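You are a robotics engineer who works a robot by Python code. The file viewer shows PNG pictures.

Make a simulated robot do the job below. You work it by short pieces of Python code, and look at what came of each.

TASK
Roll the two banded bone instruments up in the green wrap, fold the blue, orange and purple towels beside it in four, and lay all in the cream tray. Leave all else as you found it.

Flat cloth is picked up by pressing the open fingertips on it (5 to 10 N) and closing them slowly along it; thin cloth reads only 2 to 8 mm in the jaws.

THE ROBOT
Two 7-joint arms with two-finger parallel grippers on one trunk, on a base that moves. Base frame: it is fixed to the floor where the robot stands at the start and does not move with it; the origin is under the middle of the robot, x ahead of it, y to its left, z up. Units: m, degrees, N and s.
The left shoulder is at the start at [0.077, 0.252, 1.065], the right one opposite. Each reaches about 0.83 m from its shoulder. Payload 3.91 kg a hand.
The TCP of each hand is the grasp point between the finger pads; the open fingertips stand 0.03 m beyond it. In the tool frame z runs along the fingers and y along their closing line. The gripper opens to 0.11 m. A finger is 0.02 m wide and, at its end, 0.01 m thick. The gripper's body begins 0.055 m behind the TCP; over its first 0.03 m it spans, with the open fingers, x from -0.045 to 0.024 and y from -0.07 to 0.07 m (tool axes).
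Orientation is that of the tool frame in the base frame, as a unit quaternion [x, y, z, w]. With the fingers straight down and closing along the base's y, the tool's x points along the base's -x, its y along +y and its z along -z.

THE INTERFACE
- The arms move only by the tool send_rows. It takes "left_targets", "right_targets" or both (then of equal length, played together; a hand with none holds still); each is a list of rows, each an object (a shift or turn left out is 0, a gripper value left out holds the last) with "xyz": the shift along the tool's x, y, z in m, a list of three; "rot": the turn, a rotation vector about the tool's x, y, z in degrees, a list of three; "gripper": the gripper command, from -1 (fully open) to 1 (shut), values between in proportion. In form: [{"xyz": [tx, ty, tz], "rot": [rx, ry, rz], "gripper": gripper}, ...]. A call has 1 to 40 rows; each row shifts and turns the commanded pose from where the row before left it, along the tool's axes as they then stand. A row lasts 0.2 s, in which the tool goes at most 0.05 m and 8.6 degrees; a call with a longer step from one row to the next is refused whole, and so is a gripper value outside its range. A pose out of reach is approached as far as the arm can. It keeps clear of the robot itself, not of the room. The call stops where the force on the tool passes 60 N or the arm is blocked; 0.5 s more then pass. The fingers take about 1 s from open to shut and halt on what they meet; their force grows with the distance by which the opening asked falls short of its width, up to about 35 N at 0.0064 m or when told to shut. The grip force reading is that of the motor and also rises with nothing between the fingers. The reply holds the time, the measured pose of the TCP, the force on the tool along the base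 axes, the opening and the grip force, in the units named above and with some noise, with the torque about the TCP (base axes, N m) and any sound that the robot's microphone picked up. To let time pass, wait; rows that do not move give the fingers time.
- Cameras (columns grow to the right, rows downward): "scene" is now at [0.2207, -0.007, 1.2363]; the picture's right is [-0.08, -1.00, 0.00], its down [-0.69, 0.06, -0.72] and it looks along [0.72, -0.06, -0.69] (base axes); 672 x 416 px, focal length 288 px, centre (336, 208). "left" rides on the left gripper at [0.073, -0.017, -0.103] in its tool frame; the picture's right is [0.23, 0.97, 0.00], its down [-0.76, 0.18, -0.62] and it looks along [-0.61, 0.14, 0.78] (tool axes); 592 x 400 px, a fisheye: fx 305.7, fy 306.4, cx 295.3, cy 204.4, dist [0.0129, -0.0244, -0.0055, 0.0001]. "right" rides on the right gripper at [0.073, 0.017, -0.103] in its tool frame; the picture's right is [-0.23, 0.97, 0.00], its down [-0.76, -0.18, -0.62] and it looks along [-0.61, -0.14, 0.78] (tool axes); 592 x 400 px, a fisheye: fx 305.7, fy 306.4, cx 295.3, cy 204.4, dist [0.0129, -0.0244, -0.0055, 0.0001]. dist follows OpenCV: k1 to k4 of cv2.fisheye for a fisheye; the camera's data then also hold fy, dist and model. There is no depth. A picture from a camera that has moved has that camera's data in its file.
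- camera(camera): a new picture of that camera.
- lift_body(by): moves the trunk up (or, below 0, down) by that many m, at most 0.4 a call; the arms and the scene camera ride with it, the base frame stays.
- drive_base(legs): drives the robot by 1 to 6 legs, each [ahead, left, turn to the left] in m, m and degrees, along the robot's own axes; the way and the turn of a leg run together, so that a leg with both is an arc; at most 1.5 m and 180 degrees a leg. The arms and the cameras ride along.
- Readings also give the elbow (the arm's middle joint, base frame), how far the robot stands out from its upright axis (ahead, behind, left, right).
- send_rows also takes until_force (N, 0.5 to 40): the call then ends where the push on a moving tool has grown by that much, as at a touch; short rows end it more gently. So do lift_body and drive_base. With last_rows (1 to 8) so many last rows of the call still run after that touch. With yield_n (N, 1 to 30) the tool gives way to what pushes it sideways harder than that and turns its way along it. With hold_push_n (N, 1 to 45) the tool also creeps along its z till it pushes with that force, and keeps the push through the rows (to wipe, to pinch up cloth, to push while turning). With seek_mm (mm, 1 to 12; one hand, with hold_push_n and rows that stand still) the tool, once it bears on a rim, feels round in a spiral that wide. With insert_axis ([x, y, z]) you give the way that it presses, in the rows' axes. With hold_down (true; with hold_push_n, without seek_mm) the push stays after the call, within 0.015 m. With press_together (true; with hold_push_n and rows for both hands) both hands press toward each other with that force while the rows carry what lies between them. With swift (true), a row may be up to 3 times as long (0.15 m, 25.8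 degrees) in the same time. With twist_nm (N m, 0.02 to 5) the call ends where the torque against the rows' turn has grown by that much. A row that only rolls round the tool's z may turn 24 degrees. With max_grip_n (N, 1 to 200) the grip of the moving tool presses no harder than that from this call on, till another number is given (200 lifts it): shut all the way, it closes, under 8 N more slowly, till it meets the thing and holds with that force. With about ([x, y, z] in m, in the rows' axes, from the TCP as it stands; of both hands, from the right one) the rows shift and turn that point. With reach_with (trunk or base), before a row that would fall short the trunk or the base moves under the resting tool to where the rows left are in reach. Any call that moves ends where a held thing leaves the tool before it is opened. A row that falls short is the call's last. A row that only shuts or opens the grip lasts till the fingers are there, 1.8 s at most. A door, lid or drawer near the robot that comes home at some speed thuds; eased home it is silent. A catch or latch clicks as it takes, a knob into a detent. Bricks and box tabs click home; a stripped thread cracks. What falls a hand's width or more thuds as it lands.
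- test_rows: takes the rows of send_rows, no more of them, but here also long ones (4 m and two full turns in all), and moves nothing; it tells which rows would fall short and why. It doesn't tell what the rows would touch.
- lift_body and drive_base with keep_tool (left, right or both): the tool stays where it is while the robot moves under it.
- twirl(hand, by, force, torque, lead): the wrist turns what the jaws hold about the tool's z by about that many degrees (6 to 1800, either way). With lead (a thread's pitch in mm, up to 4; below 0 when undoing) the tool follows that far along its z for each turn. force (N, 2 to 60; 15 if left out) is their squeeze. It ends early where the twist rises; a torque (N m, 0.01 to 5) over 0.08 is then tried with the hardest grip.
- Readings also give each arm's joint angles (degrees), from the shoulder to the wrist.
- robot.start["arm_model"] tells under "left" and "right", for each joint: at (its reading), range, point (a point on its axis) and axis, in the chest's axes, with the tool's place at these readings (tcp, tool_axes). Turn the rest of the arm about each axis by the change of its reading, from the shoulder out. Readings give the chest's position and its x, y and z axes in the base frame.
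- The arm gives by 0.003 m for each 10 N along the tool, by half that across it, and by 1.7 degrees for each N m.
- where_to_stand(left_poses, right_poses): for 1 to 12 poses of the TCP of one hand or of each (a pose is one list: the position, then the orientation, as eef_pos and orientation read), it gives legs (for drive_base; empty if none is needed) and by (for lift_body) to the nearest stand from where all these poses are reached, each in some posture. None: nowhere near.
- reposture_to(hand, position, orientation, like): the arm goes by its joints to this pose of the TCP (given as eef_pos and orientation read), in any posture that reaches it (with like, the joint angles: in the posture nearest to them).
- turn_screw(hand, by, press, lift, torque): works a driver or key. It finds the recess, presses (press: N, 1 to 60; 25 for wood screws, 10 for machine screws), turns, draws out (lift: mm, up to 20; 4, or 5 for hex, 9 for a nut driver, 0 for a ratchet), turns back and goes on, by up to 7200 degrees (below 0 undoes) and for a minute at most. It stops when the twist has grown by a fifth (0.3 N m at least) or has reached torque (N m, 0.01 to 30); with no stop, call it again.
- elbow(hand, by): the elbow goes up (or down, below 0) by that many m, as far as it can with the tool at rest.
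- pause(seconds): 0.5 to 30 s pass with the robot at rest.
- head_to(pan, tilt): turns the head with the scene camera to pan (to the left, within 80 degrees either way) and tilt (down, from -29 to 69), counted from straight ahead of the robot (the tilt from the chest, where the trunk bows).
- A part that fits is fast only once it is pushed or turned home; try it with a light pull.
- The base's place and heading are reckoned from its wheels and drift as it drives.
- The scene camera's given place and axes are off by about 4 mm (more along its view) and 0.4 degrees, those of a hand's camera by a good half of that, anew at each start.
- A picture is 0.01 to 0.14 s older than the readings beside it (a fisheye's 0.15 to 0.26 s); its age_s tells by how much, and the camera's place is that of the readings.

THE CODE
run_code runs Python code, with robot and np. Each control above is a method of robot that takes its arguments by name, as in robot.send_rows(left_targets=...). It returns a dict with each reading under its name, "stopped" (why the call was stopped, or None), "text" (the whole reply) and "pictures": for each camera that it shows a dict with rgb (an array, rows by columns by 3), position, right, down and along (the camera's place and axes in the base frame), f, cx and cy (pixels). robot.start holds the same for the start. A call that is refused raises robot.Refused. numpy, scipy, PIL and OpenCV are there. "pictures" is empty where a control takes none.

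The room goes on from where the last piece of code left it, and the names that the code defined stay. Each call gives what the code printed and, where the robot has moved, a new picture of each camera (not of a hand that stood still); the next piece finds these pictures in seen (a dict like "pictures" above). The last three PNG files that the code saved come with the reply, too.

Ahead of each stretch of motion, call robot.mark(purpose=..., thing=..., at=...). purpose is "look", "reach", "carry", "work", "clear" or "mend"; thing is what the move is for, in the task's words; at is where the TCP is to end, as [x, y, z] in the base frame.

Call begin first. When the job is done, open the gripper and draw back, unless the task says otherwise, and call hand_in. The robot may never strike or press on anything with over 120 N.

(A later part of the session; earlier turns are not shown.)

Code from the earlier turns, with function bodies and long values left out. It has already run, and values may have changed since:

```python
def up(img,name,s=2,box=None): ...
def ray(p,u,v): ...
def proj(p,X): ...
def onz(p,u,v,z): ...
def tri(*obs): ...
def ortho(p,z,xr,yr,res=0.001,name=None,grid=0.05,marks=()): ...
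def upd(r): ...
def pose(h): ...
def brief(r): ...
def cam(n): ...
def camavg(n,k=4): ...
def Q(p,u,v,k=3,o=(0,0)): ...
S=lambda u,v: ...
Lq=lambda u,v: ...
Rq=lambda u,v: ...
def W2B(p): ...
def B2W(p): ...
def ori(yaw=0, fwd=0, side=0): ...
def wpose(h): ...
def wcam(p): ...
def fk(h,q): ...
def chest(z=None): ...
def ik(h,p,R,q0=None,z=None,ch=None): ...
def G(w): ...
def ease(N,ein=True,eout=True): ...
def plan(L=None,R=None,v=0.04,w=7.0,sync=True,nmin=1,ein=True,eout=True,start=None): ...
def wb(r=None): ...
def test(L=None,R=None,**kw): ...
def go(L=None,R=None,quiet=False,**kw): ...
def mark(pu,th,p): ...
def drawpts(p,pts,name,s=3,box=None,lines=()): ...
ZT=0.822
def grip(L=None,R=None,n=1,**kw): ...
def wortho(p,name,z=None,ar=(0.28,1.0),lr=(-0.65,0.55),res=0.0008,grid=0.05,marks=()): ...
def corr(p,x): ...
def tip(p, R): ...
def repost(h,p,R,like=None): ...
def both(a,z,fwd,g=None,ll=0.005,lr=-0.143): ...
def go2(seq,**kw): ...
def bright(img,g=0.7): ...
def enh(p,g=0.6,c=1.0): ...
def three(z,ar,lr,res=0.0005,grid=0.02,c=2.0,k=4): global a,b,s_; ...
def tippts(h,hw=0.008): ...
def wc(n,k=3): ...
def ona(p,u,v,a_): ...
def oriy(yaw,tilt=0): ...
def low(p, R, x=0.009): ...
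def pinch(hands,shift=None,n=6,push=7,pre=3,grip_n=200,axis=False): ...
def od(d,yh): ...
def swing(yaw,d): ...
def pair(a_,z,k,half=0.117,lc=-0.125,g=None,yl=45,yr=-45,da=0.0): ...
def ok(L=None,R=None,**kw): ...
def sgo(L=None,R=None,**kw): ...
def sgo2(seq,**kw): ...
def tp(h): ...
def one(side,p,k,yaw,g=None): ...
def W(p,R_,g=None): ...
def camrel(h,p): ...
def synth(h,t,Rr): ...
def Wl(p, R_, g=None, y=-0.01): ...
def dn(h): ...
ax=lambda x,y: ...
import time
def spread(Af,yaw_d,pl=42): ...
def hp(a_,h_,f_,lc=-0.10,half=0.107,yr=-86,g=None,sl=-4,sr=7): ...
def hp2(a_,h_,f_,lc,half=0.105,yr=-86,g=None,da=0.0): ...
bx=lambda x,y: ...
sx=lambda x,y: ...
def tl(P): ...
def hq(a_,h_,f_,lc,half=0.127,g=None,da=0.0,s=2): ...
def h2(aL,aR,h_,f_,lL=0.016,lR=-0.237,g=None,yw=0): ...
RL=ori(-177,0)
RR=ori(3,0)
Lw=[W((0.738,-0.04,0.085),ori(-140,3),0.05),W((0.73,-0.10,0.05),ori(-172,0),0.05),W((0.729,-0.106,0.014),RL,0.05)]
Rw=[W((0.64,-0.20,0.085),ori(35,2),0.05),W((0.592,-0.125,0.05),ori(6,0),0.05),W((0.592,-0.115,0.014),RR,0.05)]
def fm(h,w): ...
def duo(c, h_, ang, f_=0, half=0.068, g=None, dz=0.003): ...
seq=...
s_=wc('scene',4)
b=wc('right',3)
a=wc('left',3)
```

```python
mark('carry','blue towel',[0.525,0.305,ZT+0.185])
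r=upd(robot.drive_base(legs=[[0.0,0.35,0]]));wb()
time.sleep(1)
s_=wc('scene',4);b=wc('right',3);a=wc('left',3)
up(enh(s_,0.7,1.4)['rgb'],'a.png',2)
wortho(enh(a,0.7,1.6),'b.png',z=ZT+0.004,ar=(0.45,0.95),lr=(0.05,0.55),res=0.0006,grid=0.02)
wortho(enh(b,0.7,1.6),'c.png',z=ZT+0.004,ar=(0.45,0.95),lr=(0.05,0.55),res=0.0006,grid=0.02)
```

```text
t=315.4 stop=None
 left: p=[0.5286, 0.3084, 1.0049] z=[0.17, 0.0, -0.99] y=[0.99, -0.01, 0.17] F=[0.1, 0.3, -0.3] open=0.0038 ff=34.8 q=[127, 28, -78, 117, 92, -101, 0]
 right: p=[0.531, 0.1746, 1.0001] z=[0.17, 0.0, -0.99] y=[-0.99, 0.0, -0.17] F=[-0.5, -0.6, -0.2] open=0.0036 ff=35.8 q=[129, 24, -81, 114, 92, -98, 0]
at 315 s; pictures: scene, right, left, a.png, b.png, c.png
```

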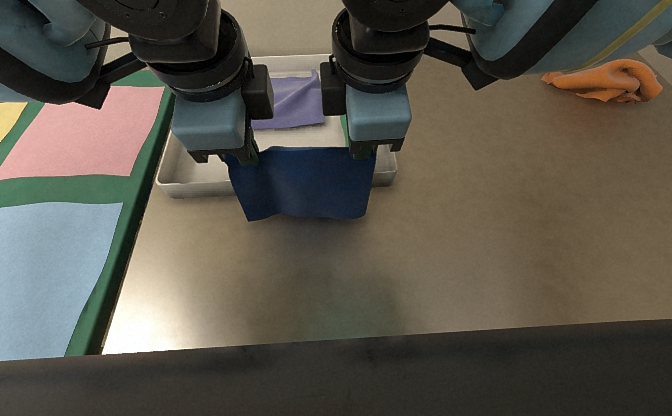

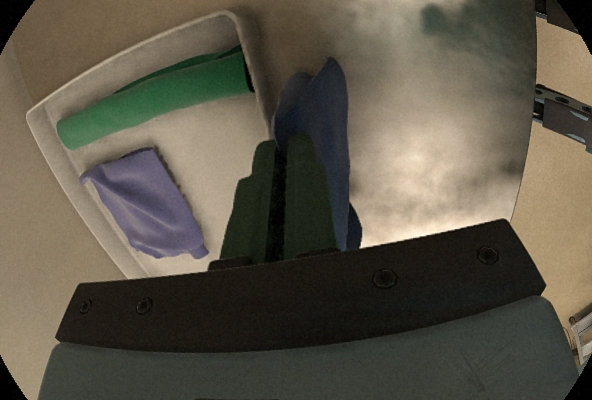

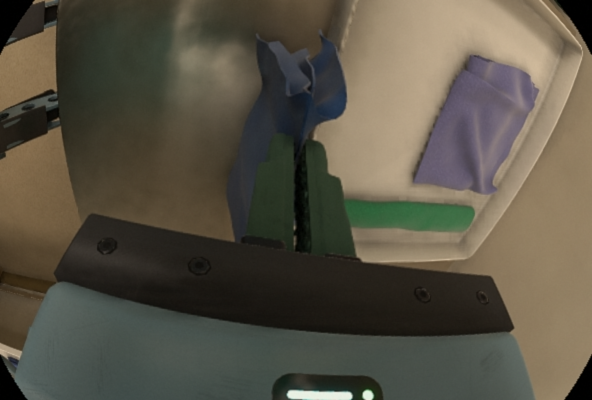

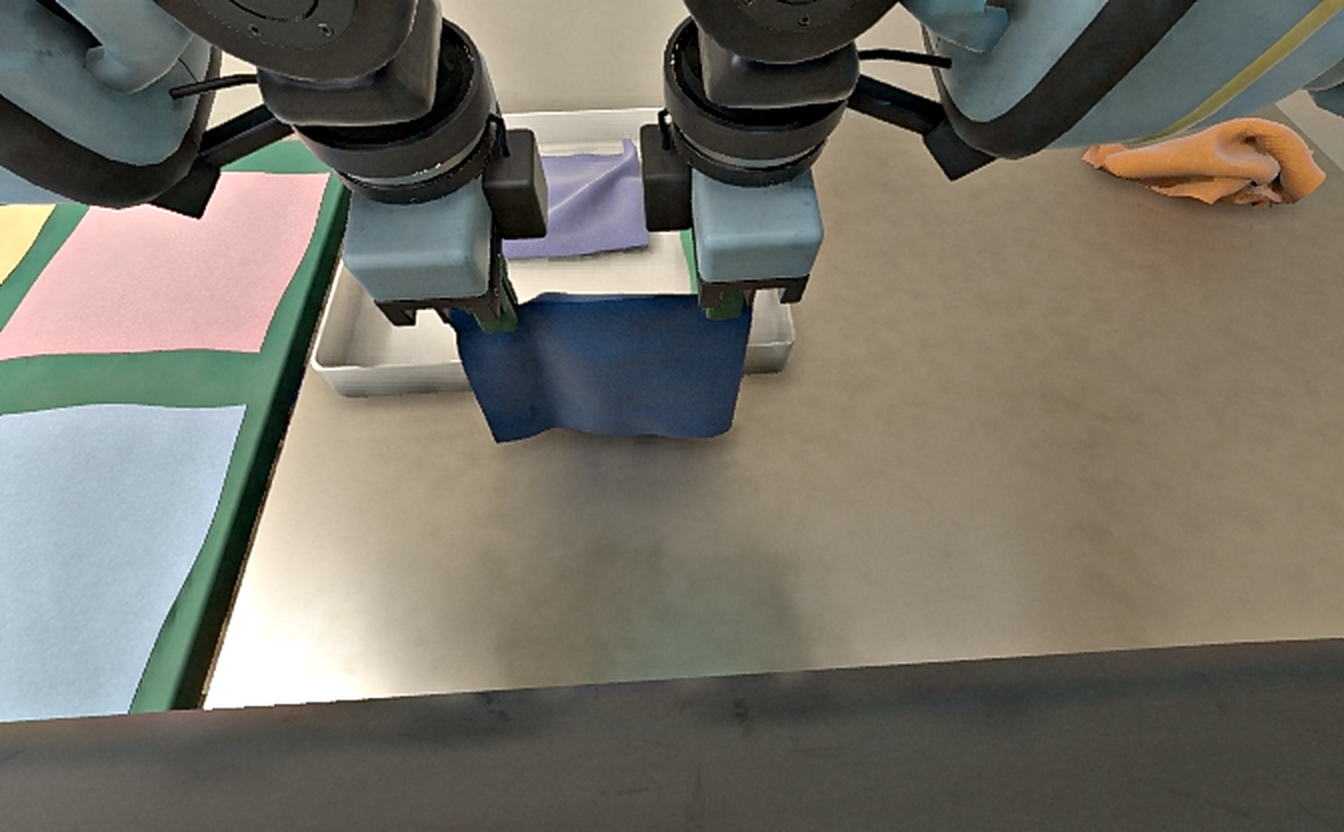

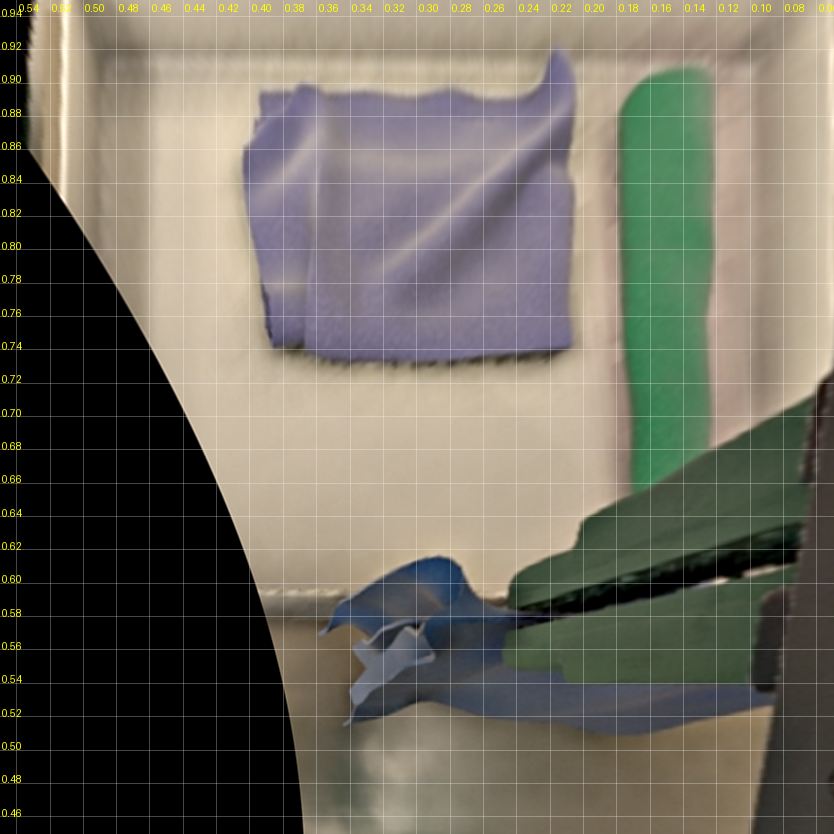

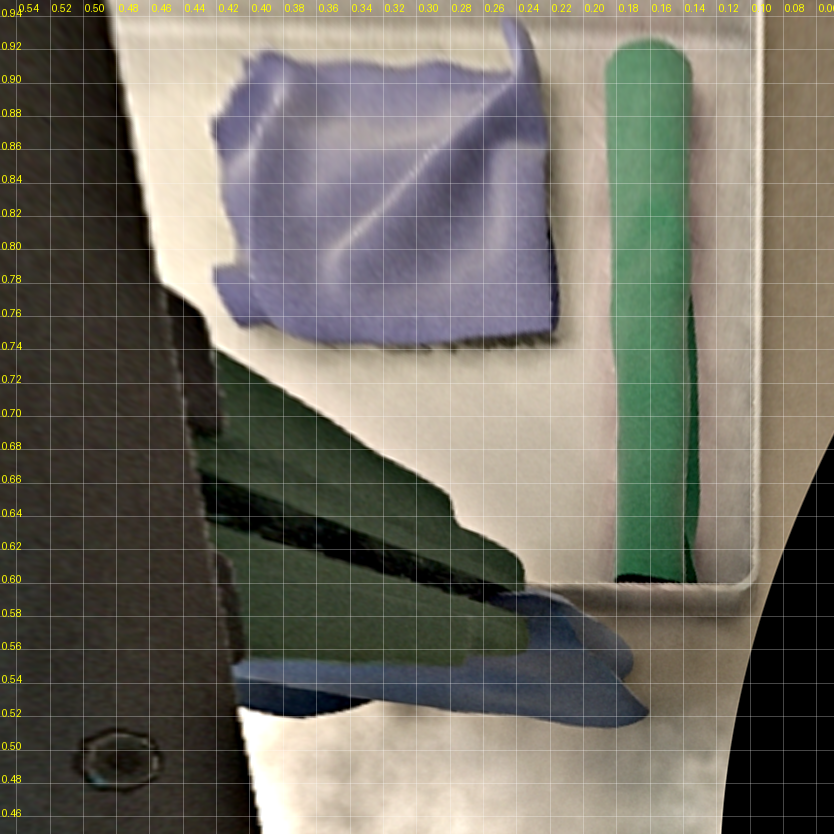

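```python
mark('carry','blue towel',[0.72,0.37,ZT+0.05])
seq=[duo((0.60,0.275),0.145,0,8),duo((0.655,0.298),0.10,0,5),duo((0.697,0.305),0.06,0,2),duo((0.718,0.305),0.034,0,1),duo((0.722,0.305),0.022,0,1)]
sgo2(seq,v=0.022)
time.sleep(0.7)
s_=wc('scene',4);b=wc('right',3);a=wc('left',3)
wortho(enh(s_,0.6,1.8),'a.png',z=ZT+0.008,ar=(0.52,0.95),lr=(0.08,0.52),res=0.0005,grid=0.02)
up(enh(a,0.55,1.6)['rgb'],'b.png',2)
up(enh(b,0.55,1.6)['rgb'],'c.png',2)
```

```text
t=318.6 stop=None
 left: p=[0.7217, 0.3725, 0.8749] z=[0.02, -0.0, -1.0] y=[1.0, 0.0, 0.02] F=[0.4, 0.1, 0.6] open=0.0038 ff=35.2 q=[115, 22, -85, 70, 83, -90, -42]
 right: p=[0.726, 0.2395, 0.8725] z=[0.02, -0.0, -1.0] y=[-1.0, 0.0, -0.02] F=[0.1, -0.2, 0.0] open=0.0036 ff=35.6 q=[117, -5, -88, 44, 85, -88, -42]
 left joints allow a turn about the tool's z of: [130.0, -210.0] | right joints allow a turn about the tool's z of: [210.0, -130.0]
at 319 s; pictures: scene, right, left, a.png, b.png, c.png
```

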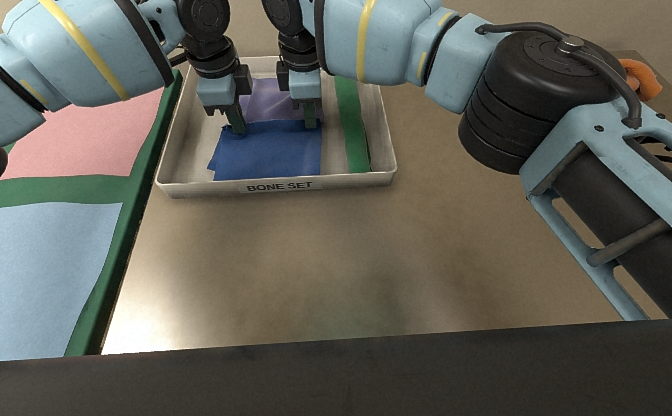

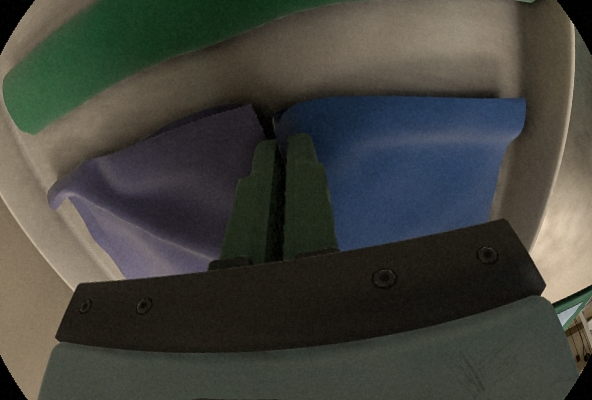

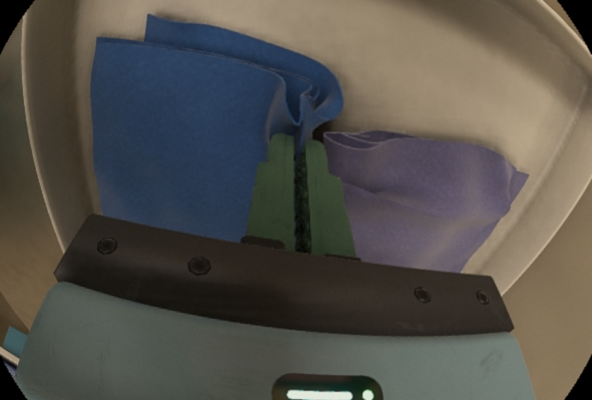

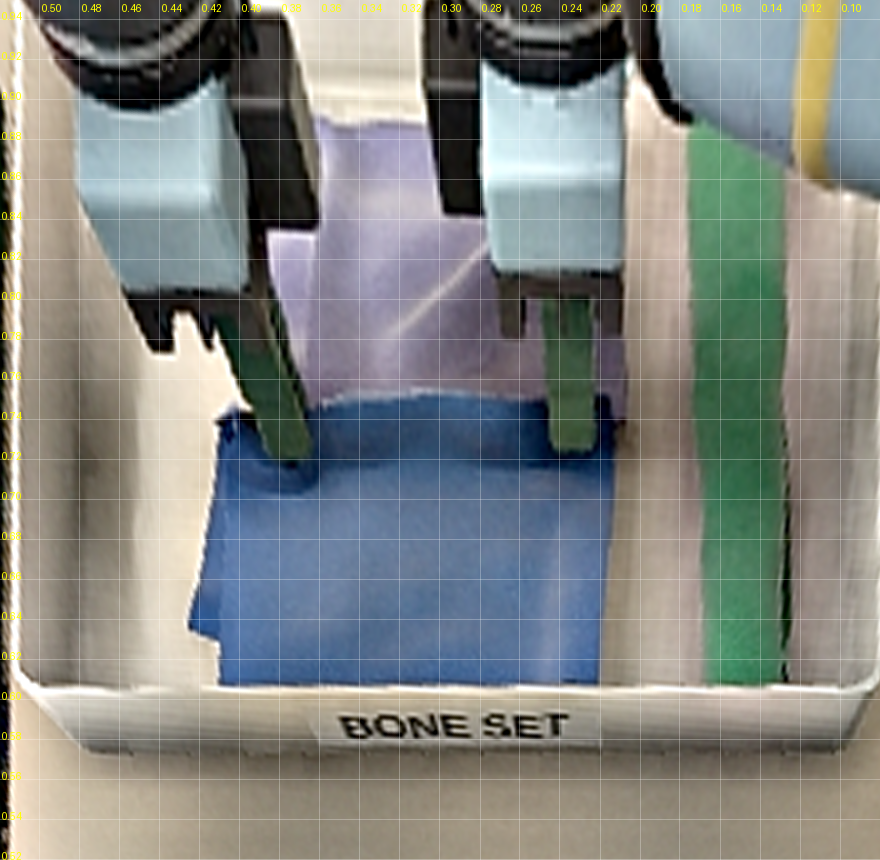

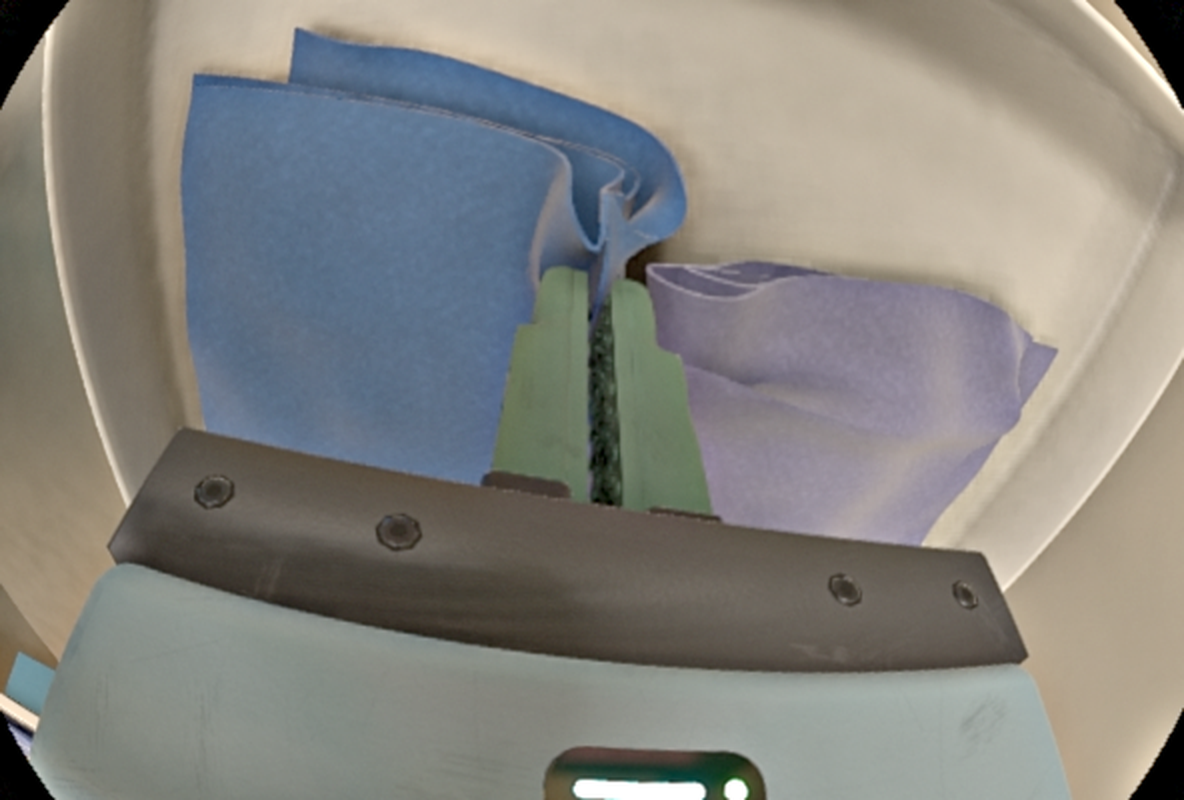

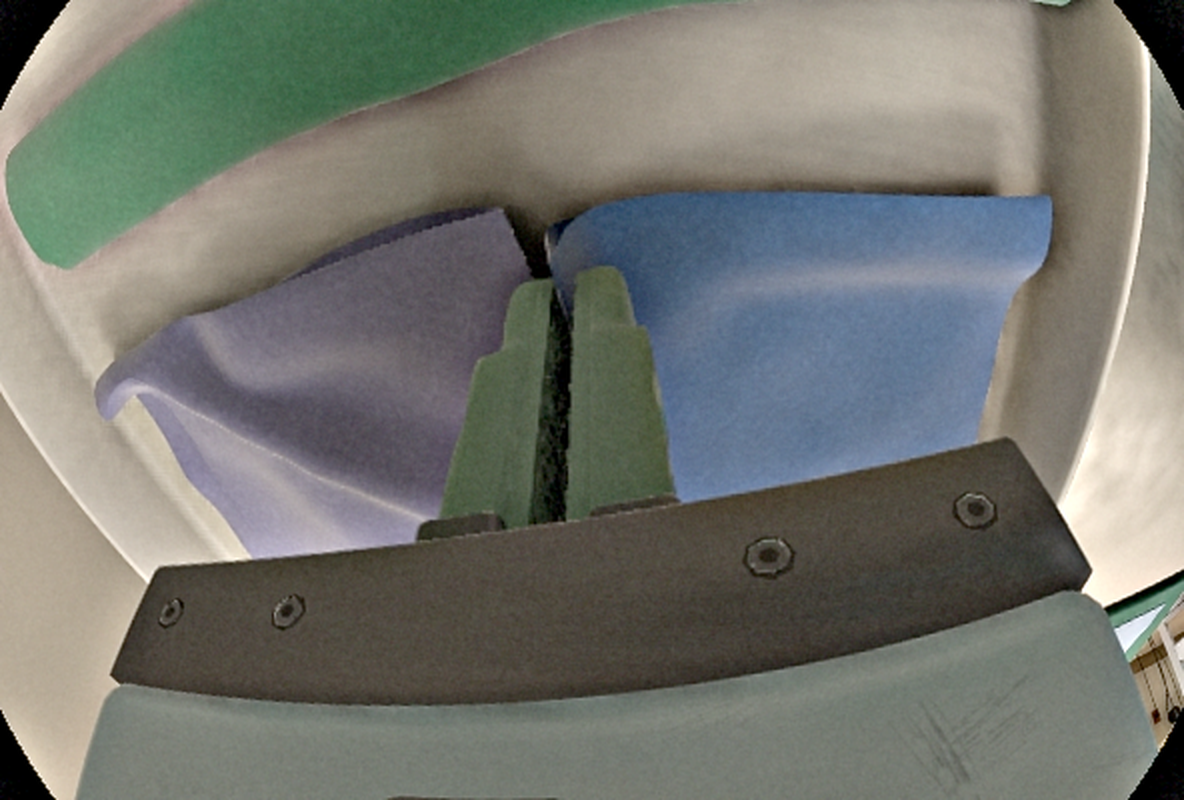

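```python
Lp=tp('left')-[0,0,ZT];Rp=tp('right')-[0,0,ZT]
Lw=[W(Lp+[0.012,0,0.010],ori(-90,2)),W(Lp+[0.024,0,0.008],ori(-90,3))]
Rw=[W(Rp+[0.007,0,0.008],ori(90,2)),W(Rp+[0.014,0,0.008],ori(90,3))]
sgo(L=Lw,R=Rw,v=0.012)
b=wc('right',3);a=wc('left',3)
up(enh(a,0.55,1.6)['rgb'],'b.png',2)
up(enh(b,0.55,1.6)['rgb'],'c.png',2)
```

```text
t=320.0 stop=None
 left: p=[0.7446, 0.3726, 0.884] z=[0.05, 0.0, -1.0] y=[1.0, -0.01, 0.05] F=[-0.1, -0.3, 0.0] open=0.0038 ff=35.2 q=[116, 20, -84, 63, 82, -90, -46]
 right: p=[0.7385, 0.2393, 0.8805] z=[0.05, -0.0, -1.0] y=[-1.0, -0.0, -0.05] F=[-0.1, 0.0, -0.2] open=0.0036 ff=35.1 q=[118, -6, -87, 39, 84, -88, -45]
 left joints allow a turn about the tool's z of: [120.0, -220.0] | right joints allow a turn about the tool's z of: [220.0, -120.0]
at 320 s; pictures: scene, right, left, b.png, c.png
```

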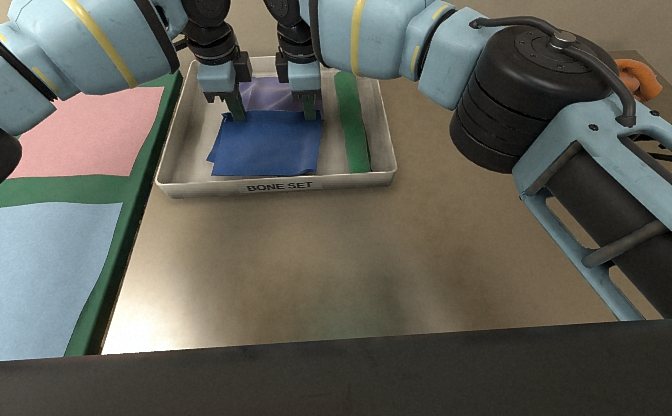

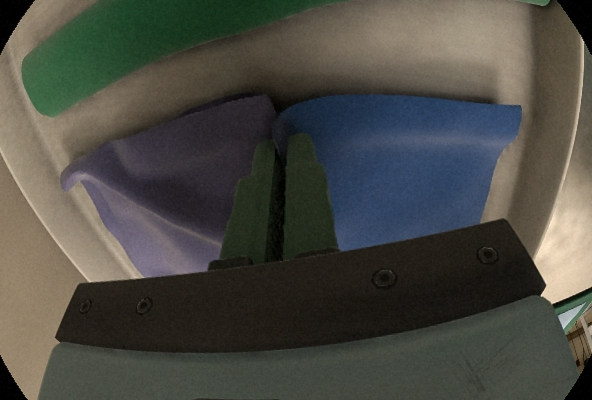

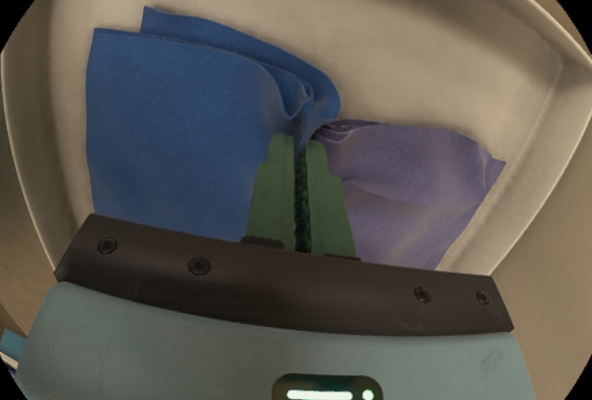

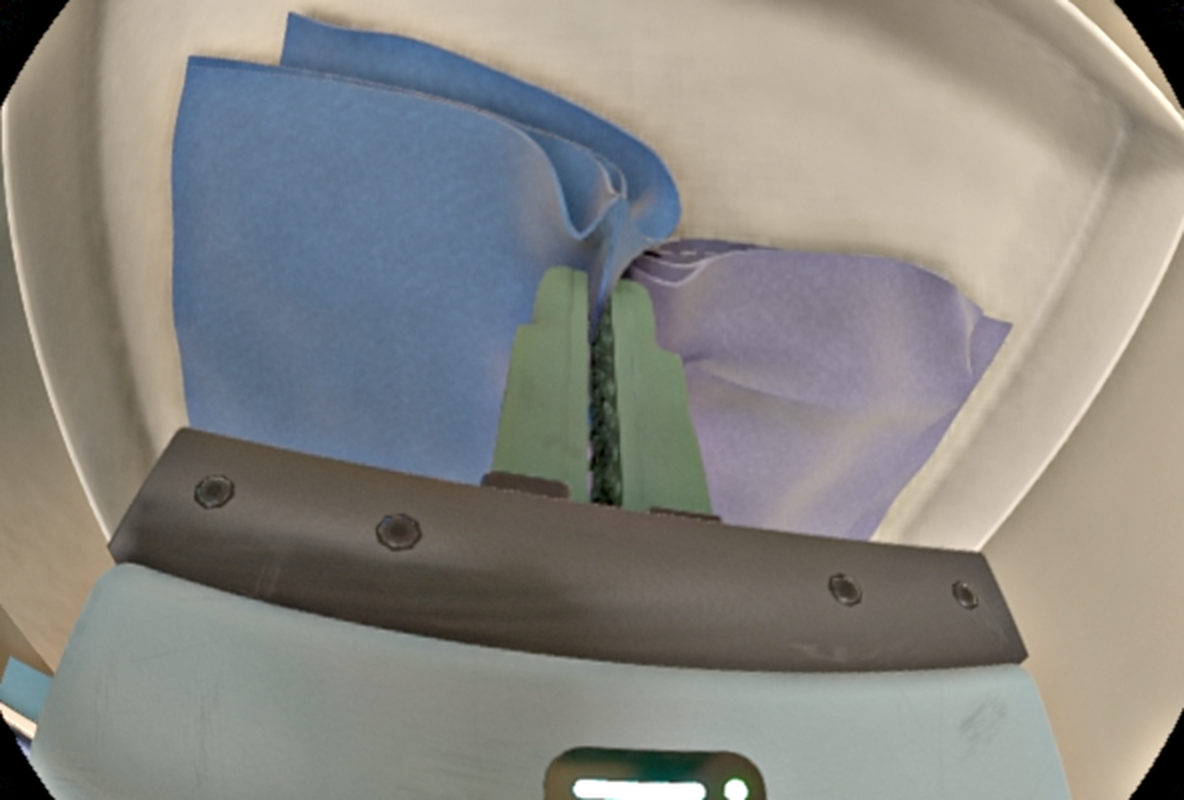

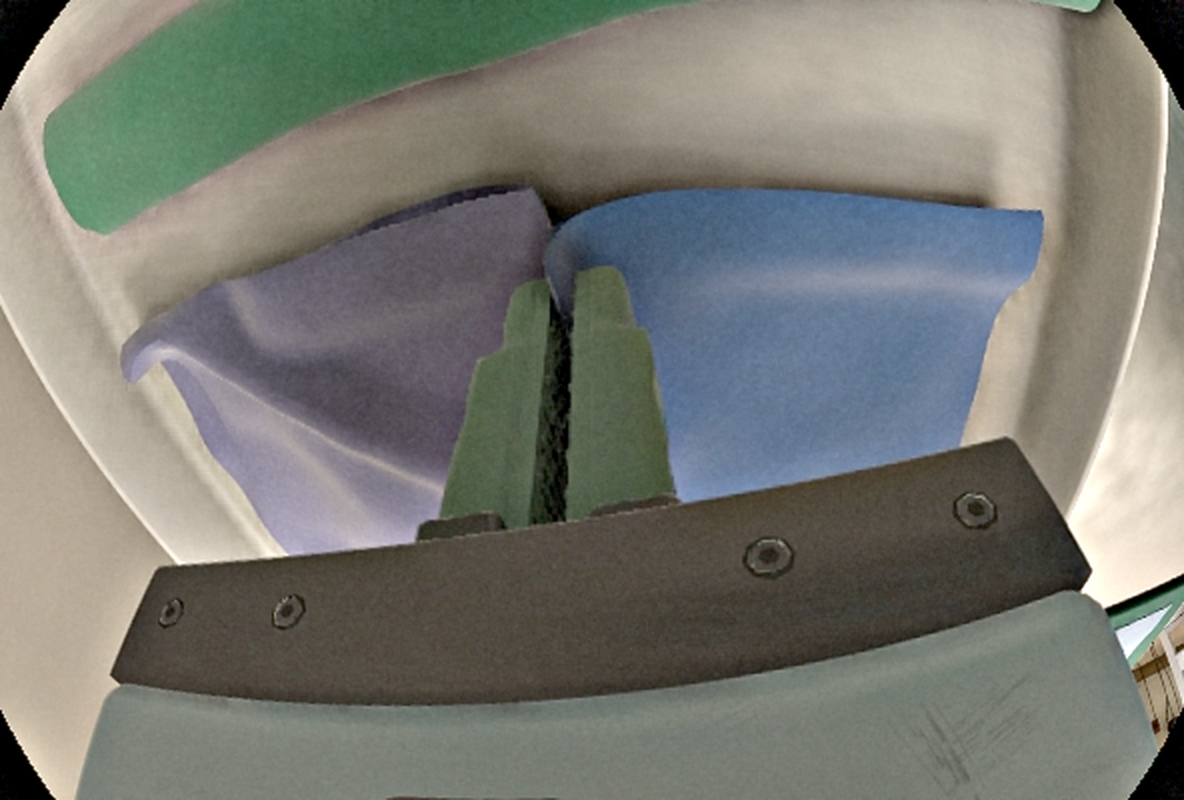

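```python
mark('clear','blue towel',[0.70,0.37,ZT+0.15])
Lp=tp('left')-[0,0,ZT];Rp=tp('right')-[0,0,ZT]
Lw=[W(Lp+[-0.004,0,-0.006],ori(-90,3),0.0),W(Lp+[0.002,0,-0.006],ori(-90,4),0.014),W(Lp+[0.014,0,-0.002],ori(-90,7),0.036),W(Lp+[0.028,0,0.02],ori(-90,11),0.042),W(Lp+[-0.02,0,0.09],ori(-90,10),0.05)]
Rw=[W(Rp+[-0.002,0,-0.005],ori(90,3),0.0),W(Rp+[0.004,0,-0.005],ori(90,5),0.014),W(Rp+[0.016,0,-0.001],ori(90,8),0.036),W(Rp+[0.028,0,0.02],ori(90,12),0.042),W(Rp+[-0.02,-0.02,0.09],ori(90,10),0.05)]
sgo(L=Lw,R=Rw,v=0.016)
time.sleep(0.7)
s_=wc('scene',4);b=wc('right',3);a=wc('left',3)
wortho(enh(s_,0.6,1.8),'a.png',z=ZT+0.008,ar=(0.52,0.95),lr=(0.08,0.52),res=0.0005,grid=0.02)
wortho(enh(a,0.6,1.8),'b.png',z=ZT+0.008,ar=(0.52,0.95),lr=(0.08,0.52),res=0.0005,grid=0.02)
up(enh(b,0.55,1.6)['rgb'],'c.png',2)
```

```text
t=322.6 stop=None
 left: p=[0.7211, 0.372, 0.9731] z=[0.17, 0.0, -0.98] y=[0.98, 0.0, 0.17] F=[0.0, 0.3, -0.2] open=0.048 ff=0.0 q=[123, 26, -82, 78, 82, -94, -37]
 right: p=[0.715, 0.219, 0.9703] z=[0.18, 0.01, -0.98] y=[-0.98, 0.0, -0.18] F=[0.0, -0.5, -0.1] open=0.0509 ff=0.0 q=[126, 6, -86, 64, 84, -91, -32]
 left joints allow a turn about the tool's z of: [130.0, -210.0] | right joints allow a turn about the tool's z of: [200.0, -140.0]
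at 323 s; pictures: scene, right, left, a.png, b.png, c.png
```

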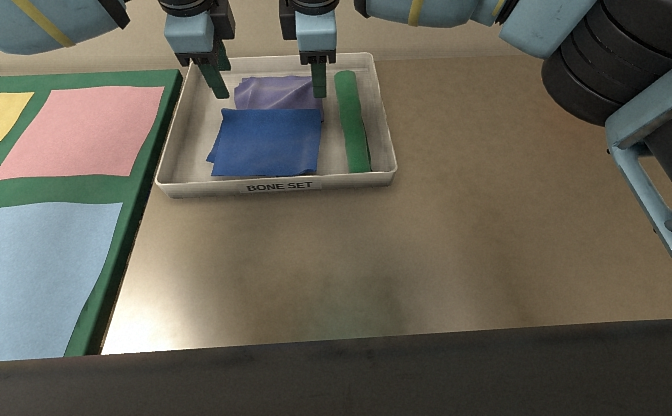

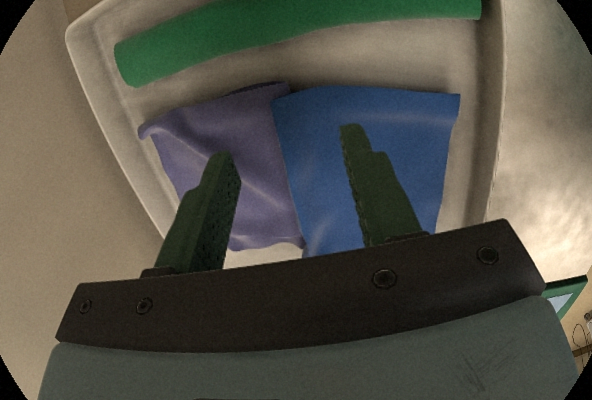

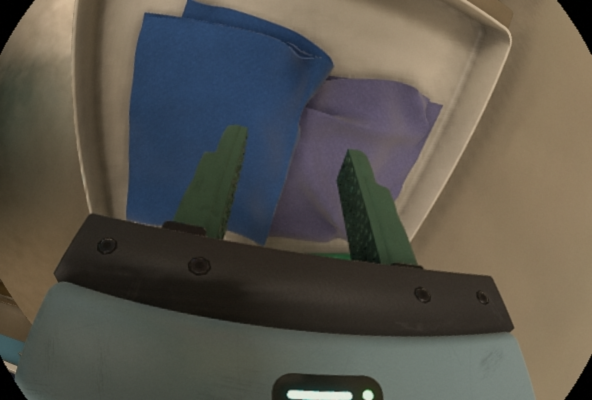

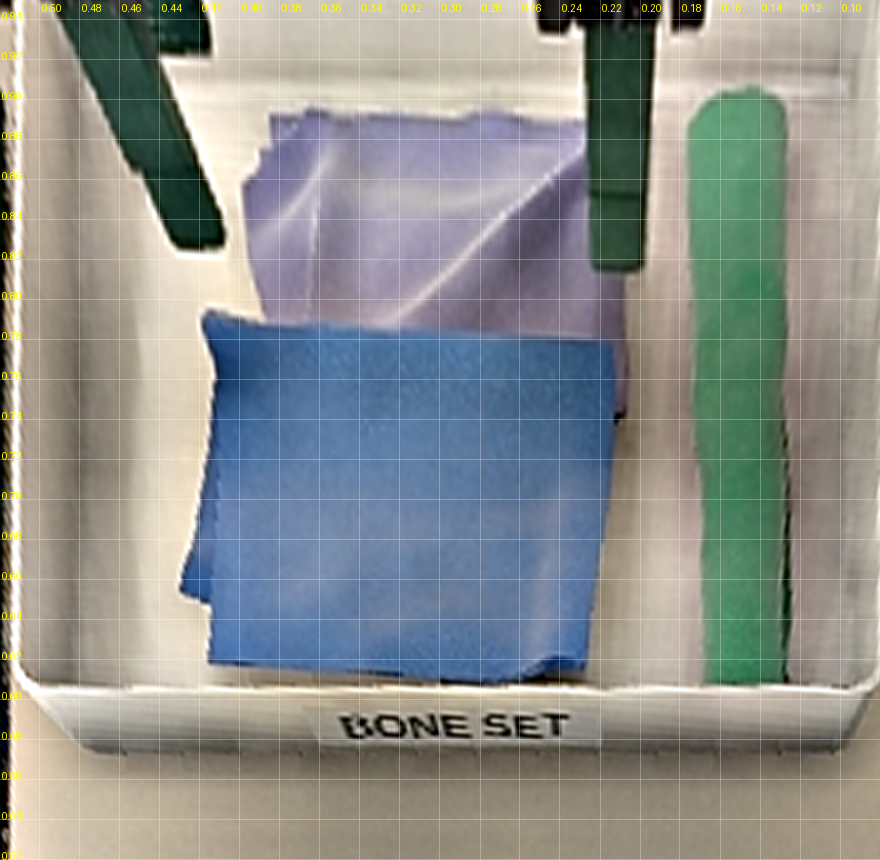

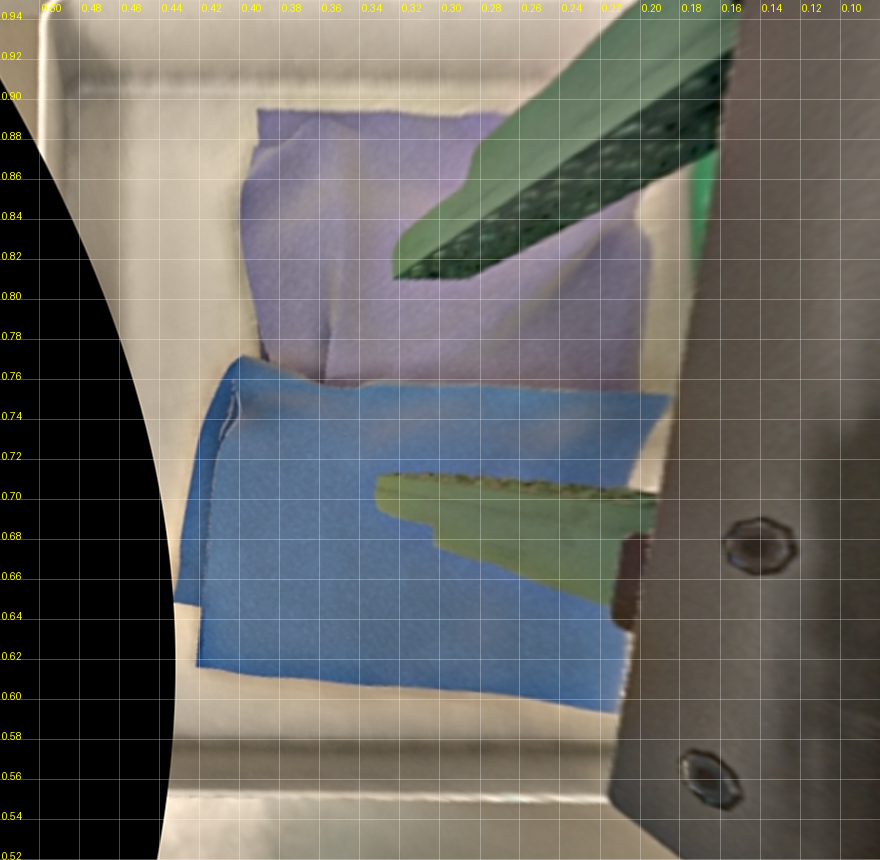

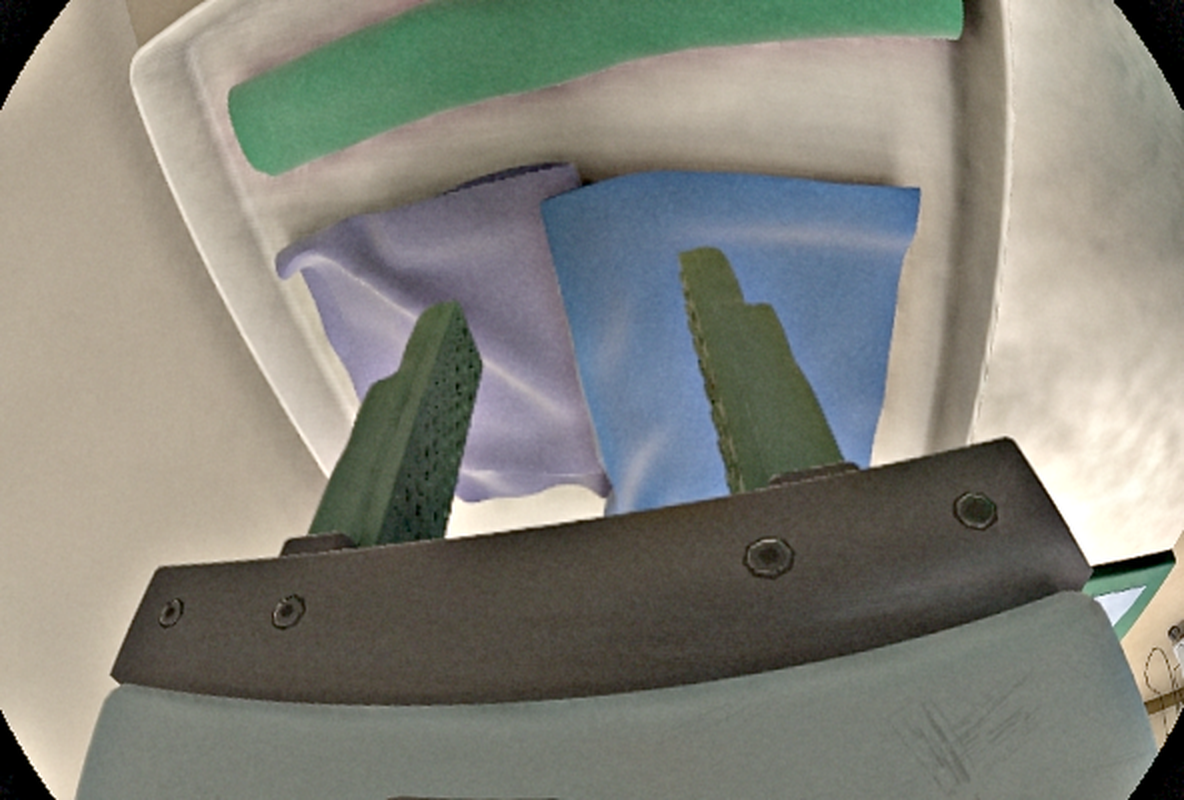

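```python
mark('reach','orange towel',[0.78,-0.18,ZT+0.15])
r=upd(robot.drive_base(legs=[[0.07,-0.40,0]]));wb()
print([l for l in r['text'].split('\n') if l.startswith(('robot x','stands','chest'))])
s_=wc('scene',8);b=wc('right',4)
up(enh(s_,0.7,1.3)['rgb'],'a.png',2)
wortho(enh(s_,0.7,2),'b.png',z=ZT+0.008,ar=(0.70,0.96),lr=(-0.62,-0.26),res=0.0003,grid=0.02)
up(enh(b,0.7,1.4)['rgb'],'c.png',2)
```

```text
t=326.4 stop=None
 left: p=[0.7846, -0.0157, 0.9727] z=[0.17, 0.0, -0.98] y=[0.98, 0.0, 0.17] F=[0.0, 0.2, -0.1] open=0.048 ff=0.1 q=[123, 26, -82, 78, 82, -94, -37]
 right: p=[0.7787, -0.1689, 0.9701] z=[0.18, 0.01, -0.98] y=[-0.98, 0.0, -0.18] F=[-0.3, -0.8, -0.2] open=0.0509 ff=0.0 q=[126, 6, -86, 64, 84, -91, -32]
['robot x, y, heading: [0.4432, -0.4333, 7.3]', 'stands out: [0.67, 0.3, 0.44, 0.32]', 'chest position: [0.4997, -0.4232, 1.0983]', 'chest axes: [[0.8536, 0.1102, -0.5092], [-0.1279, 0.9918, 0.0003], [0.5051, 0.0649, 0.8606]]']
at 326 s; pictures: scene, right, left, a.png, b.png, c.png
```

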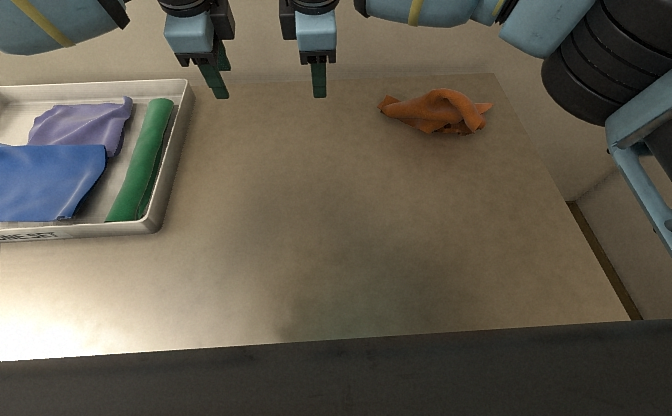

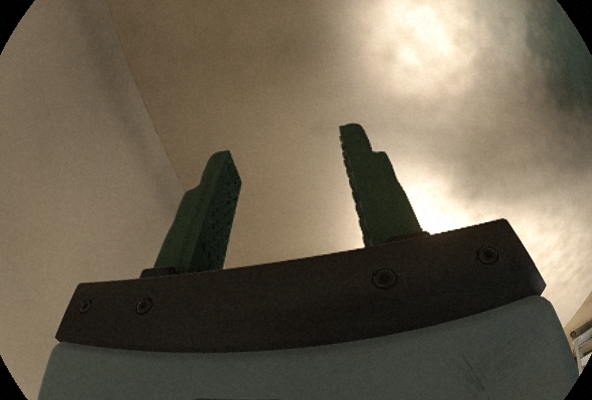

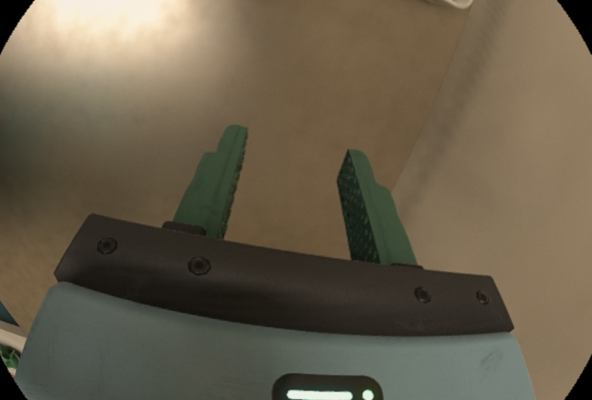

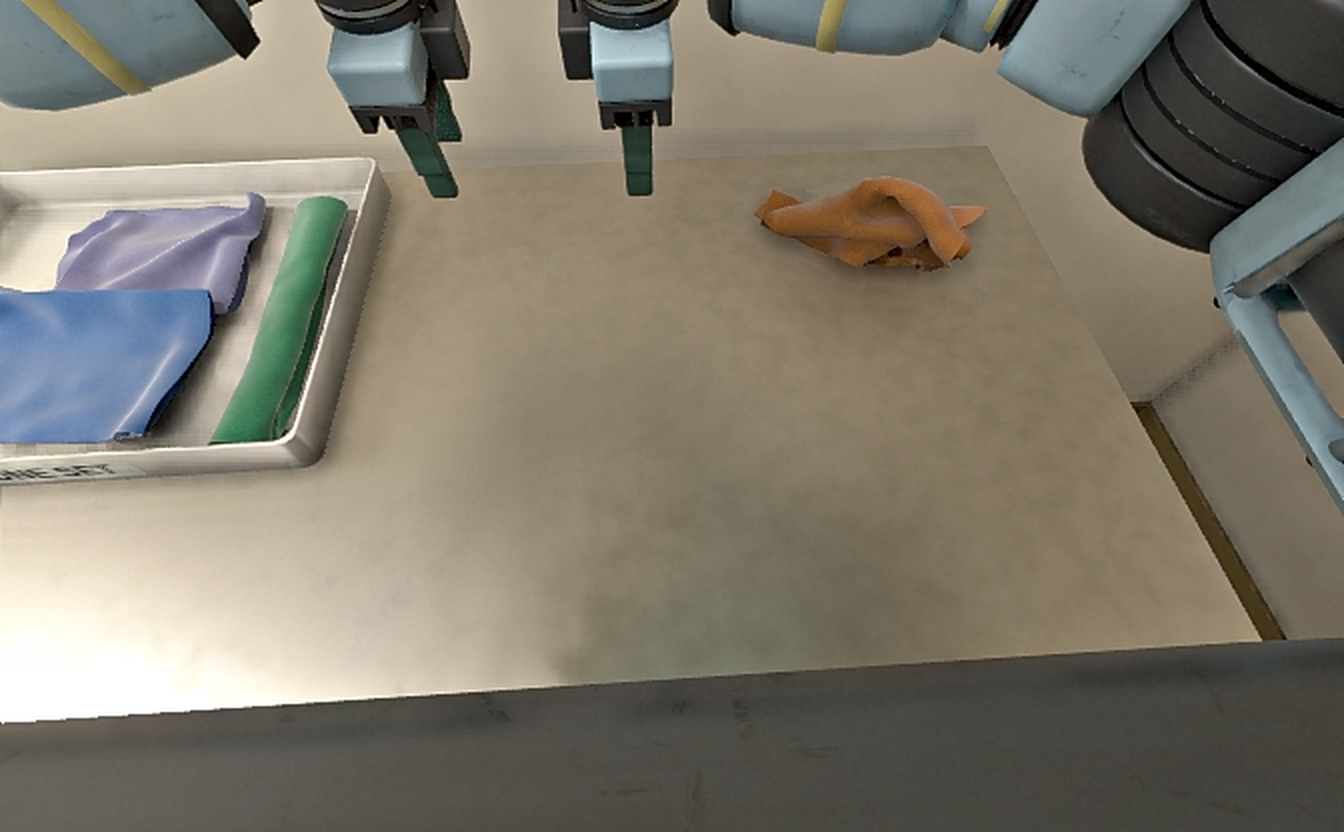

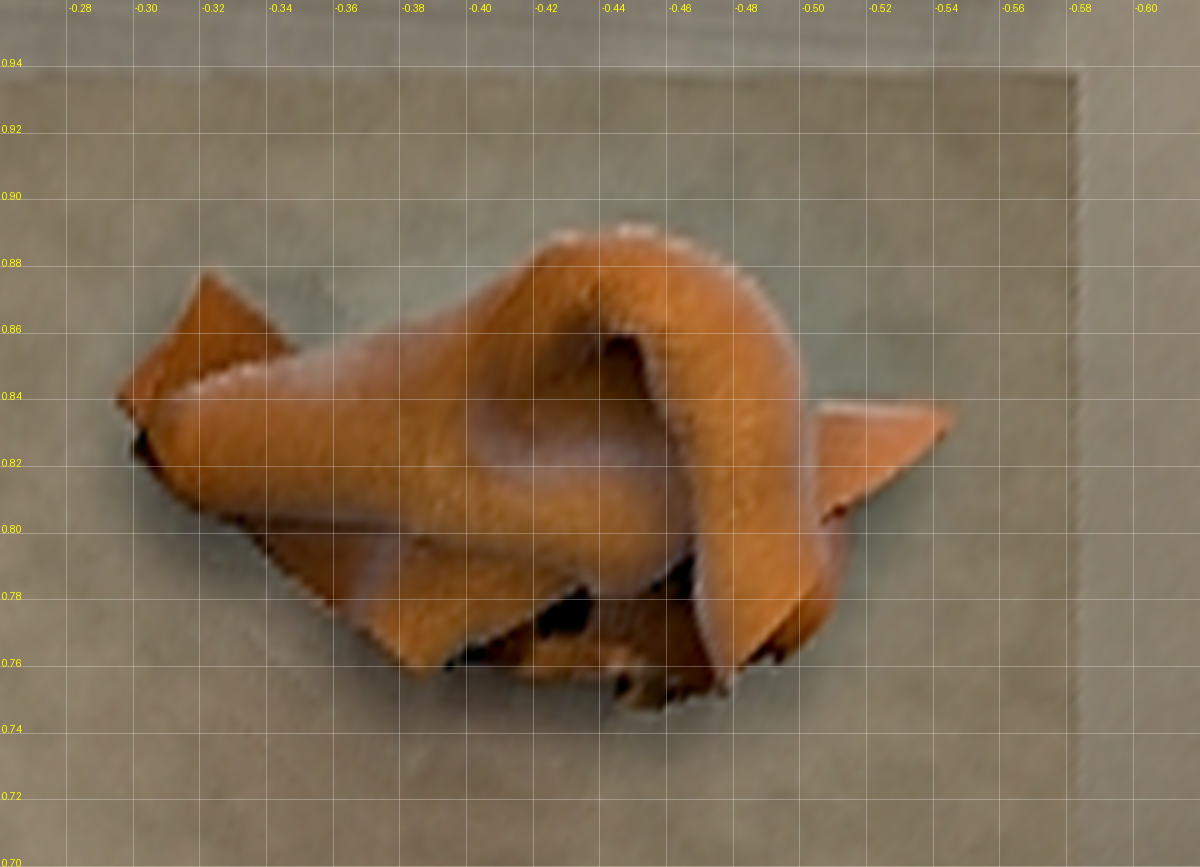

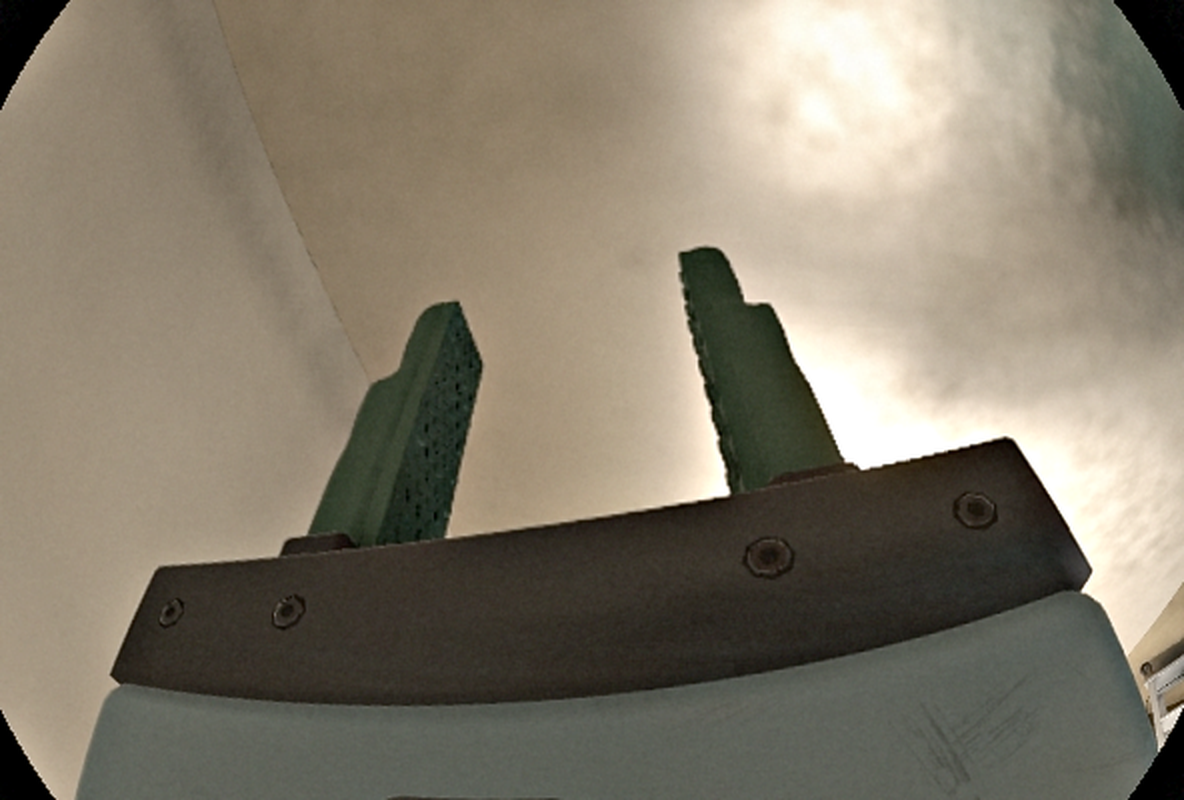

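```python
mark('reach','orange towel',[0.82,-0.37,ZT+0.18])
sgo(R=[W((0.825,-0.375,0.15),ori(80,10),0.05)])
s_=wc('scene',6);b=wc('right',8)
up(enh(b,0.7,1.6)['rgb'],'a.png',3.2,(100,0,480,290))
wortho(enh(b,0.7,2),'b.png',z=ZT+0.008,ar=(0.70,0.96),lr=(-0.62,-0.26),res=0.0003,grid=0.02)
up(enh(s_,0.7,1.8)['rgb'],'c.png',9,(365,70,505,150))
```

```text
t=328.4 stop=None
 left: p=[0.7842, -0.0151, 0.973] z=[0.17, 0.0, -0.99] y=[0.99, 0.0, 0.17] F=[0.0, 0.1, -0.1] open=0.048 ff=0.1 q=[123, 26, -82, 78, 82, -94, -37]
 right: p=[0.8196, -0.3749, 1.0021] z=[0.17, -0.0, -0.98] y=[-0.97, 0.17, -0.17] F=[0.0, -0.1, 0.1] open=0.0509 ff=0.1 q=[127, 27, -82, 66, 85, -94, -43]
 right joints allow a turn about the tool's z of: [210.0, -130.0]
at 328 s; pictures: scene, right, a.png, b.png, c.png
```

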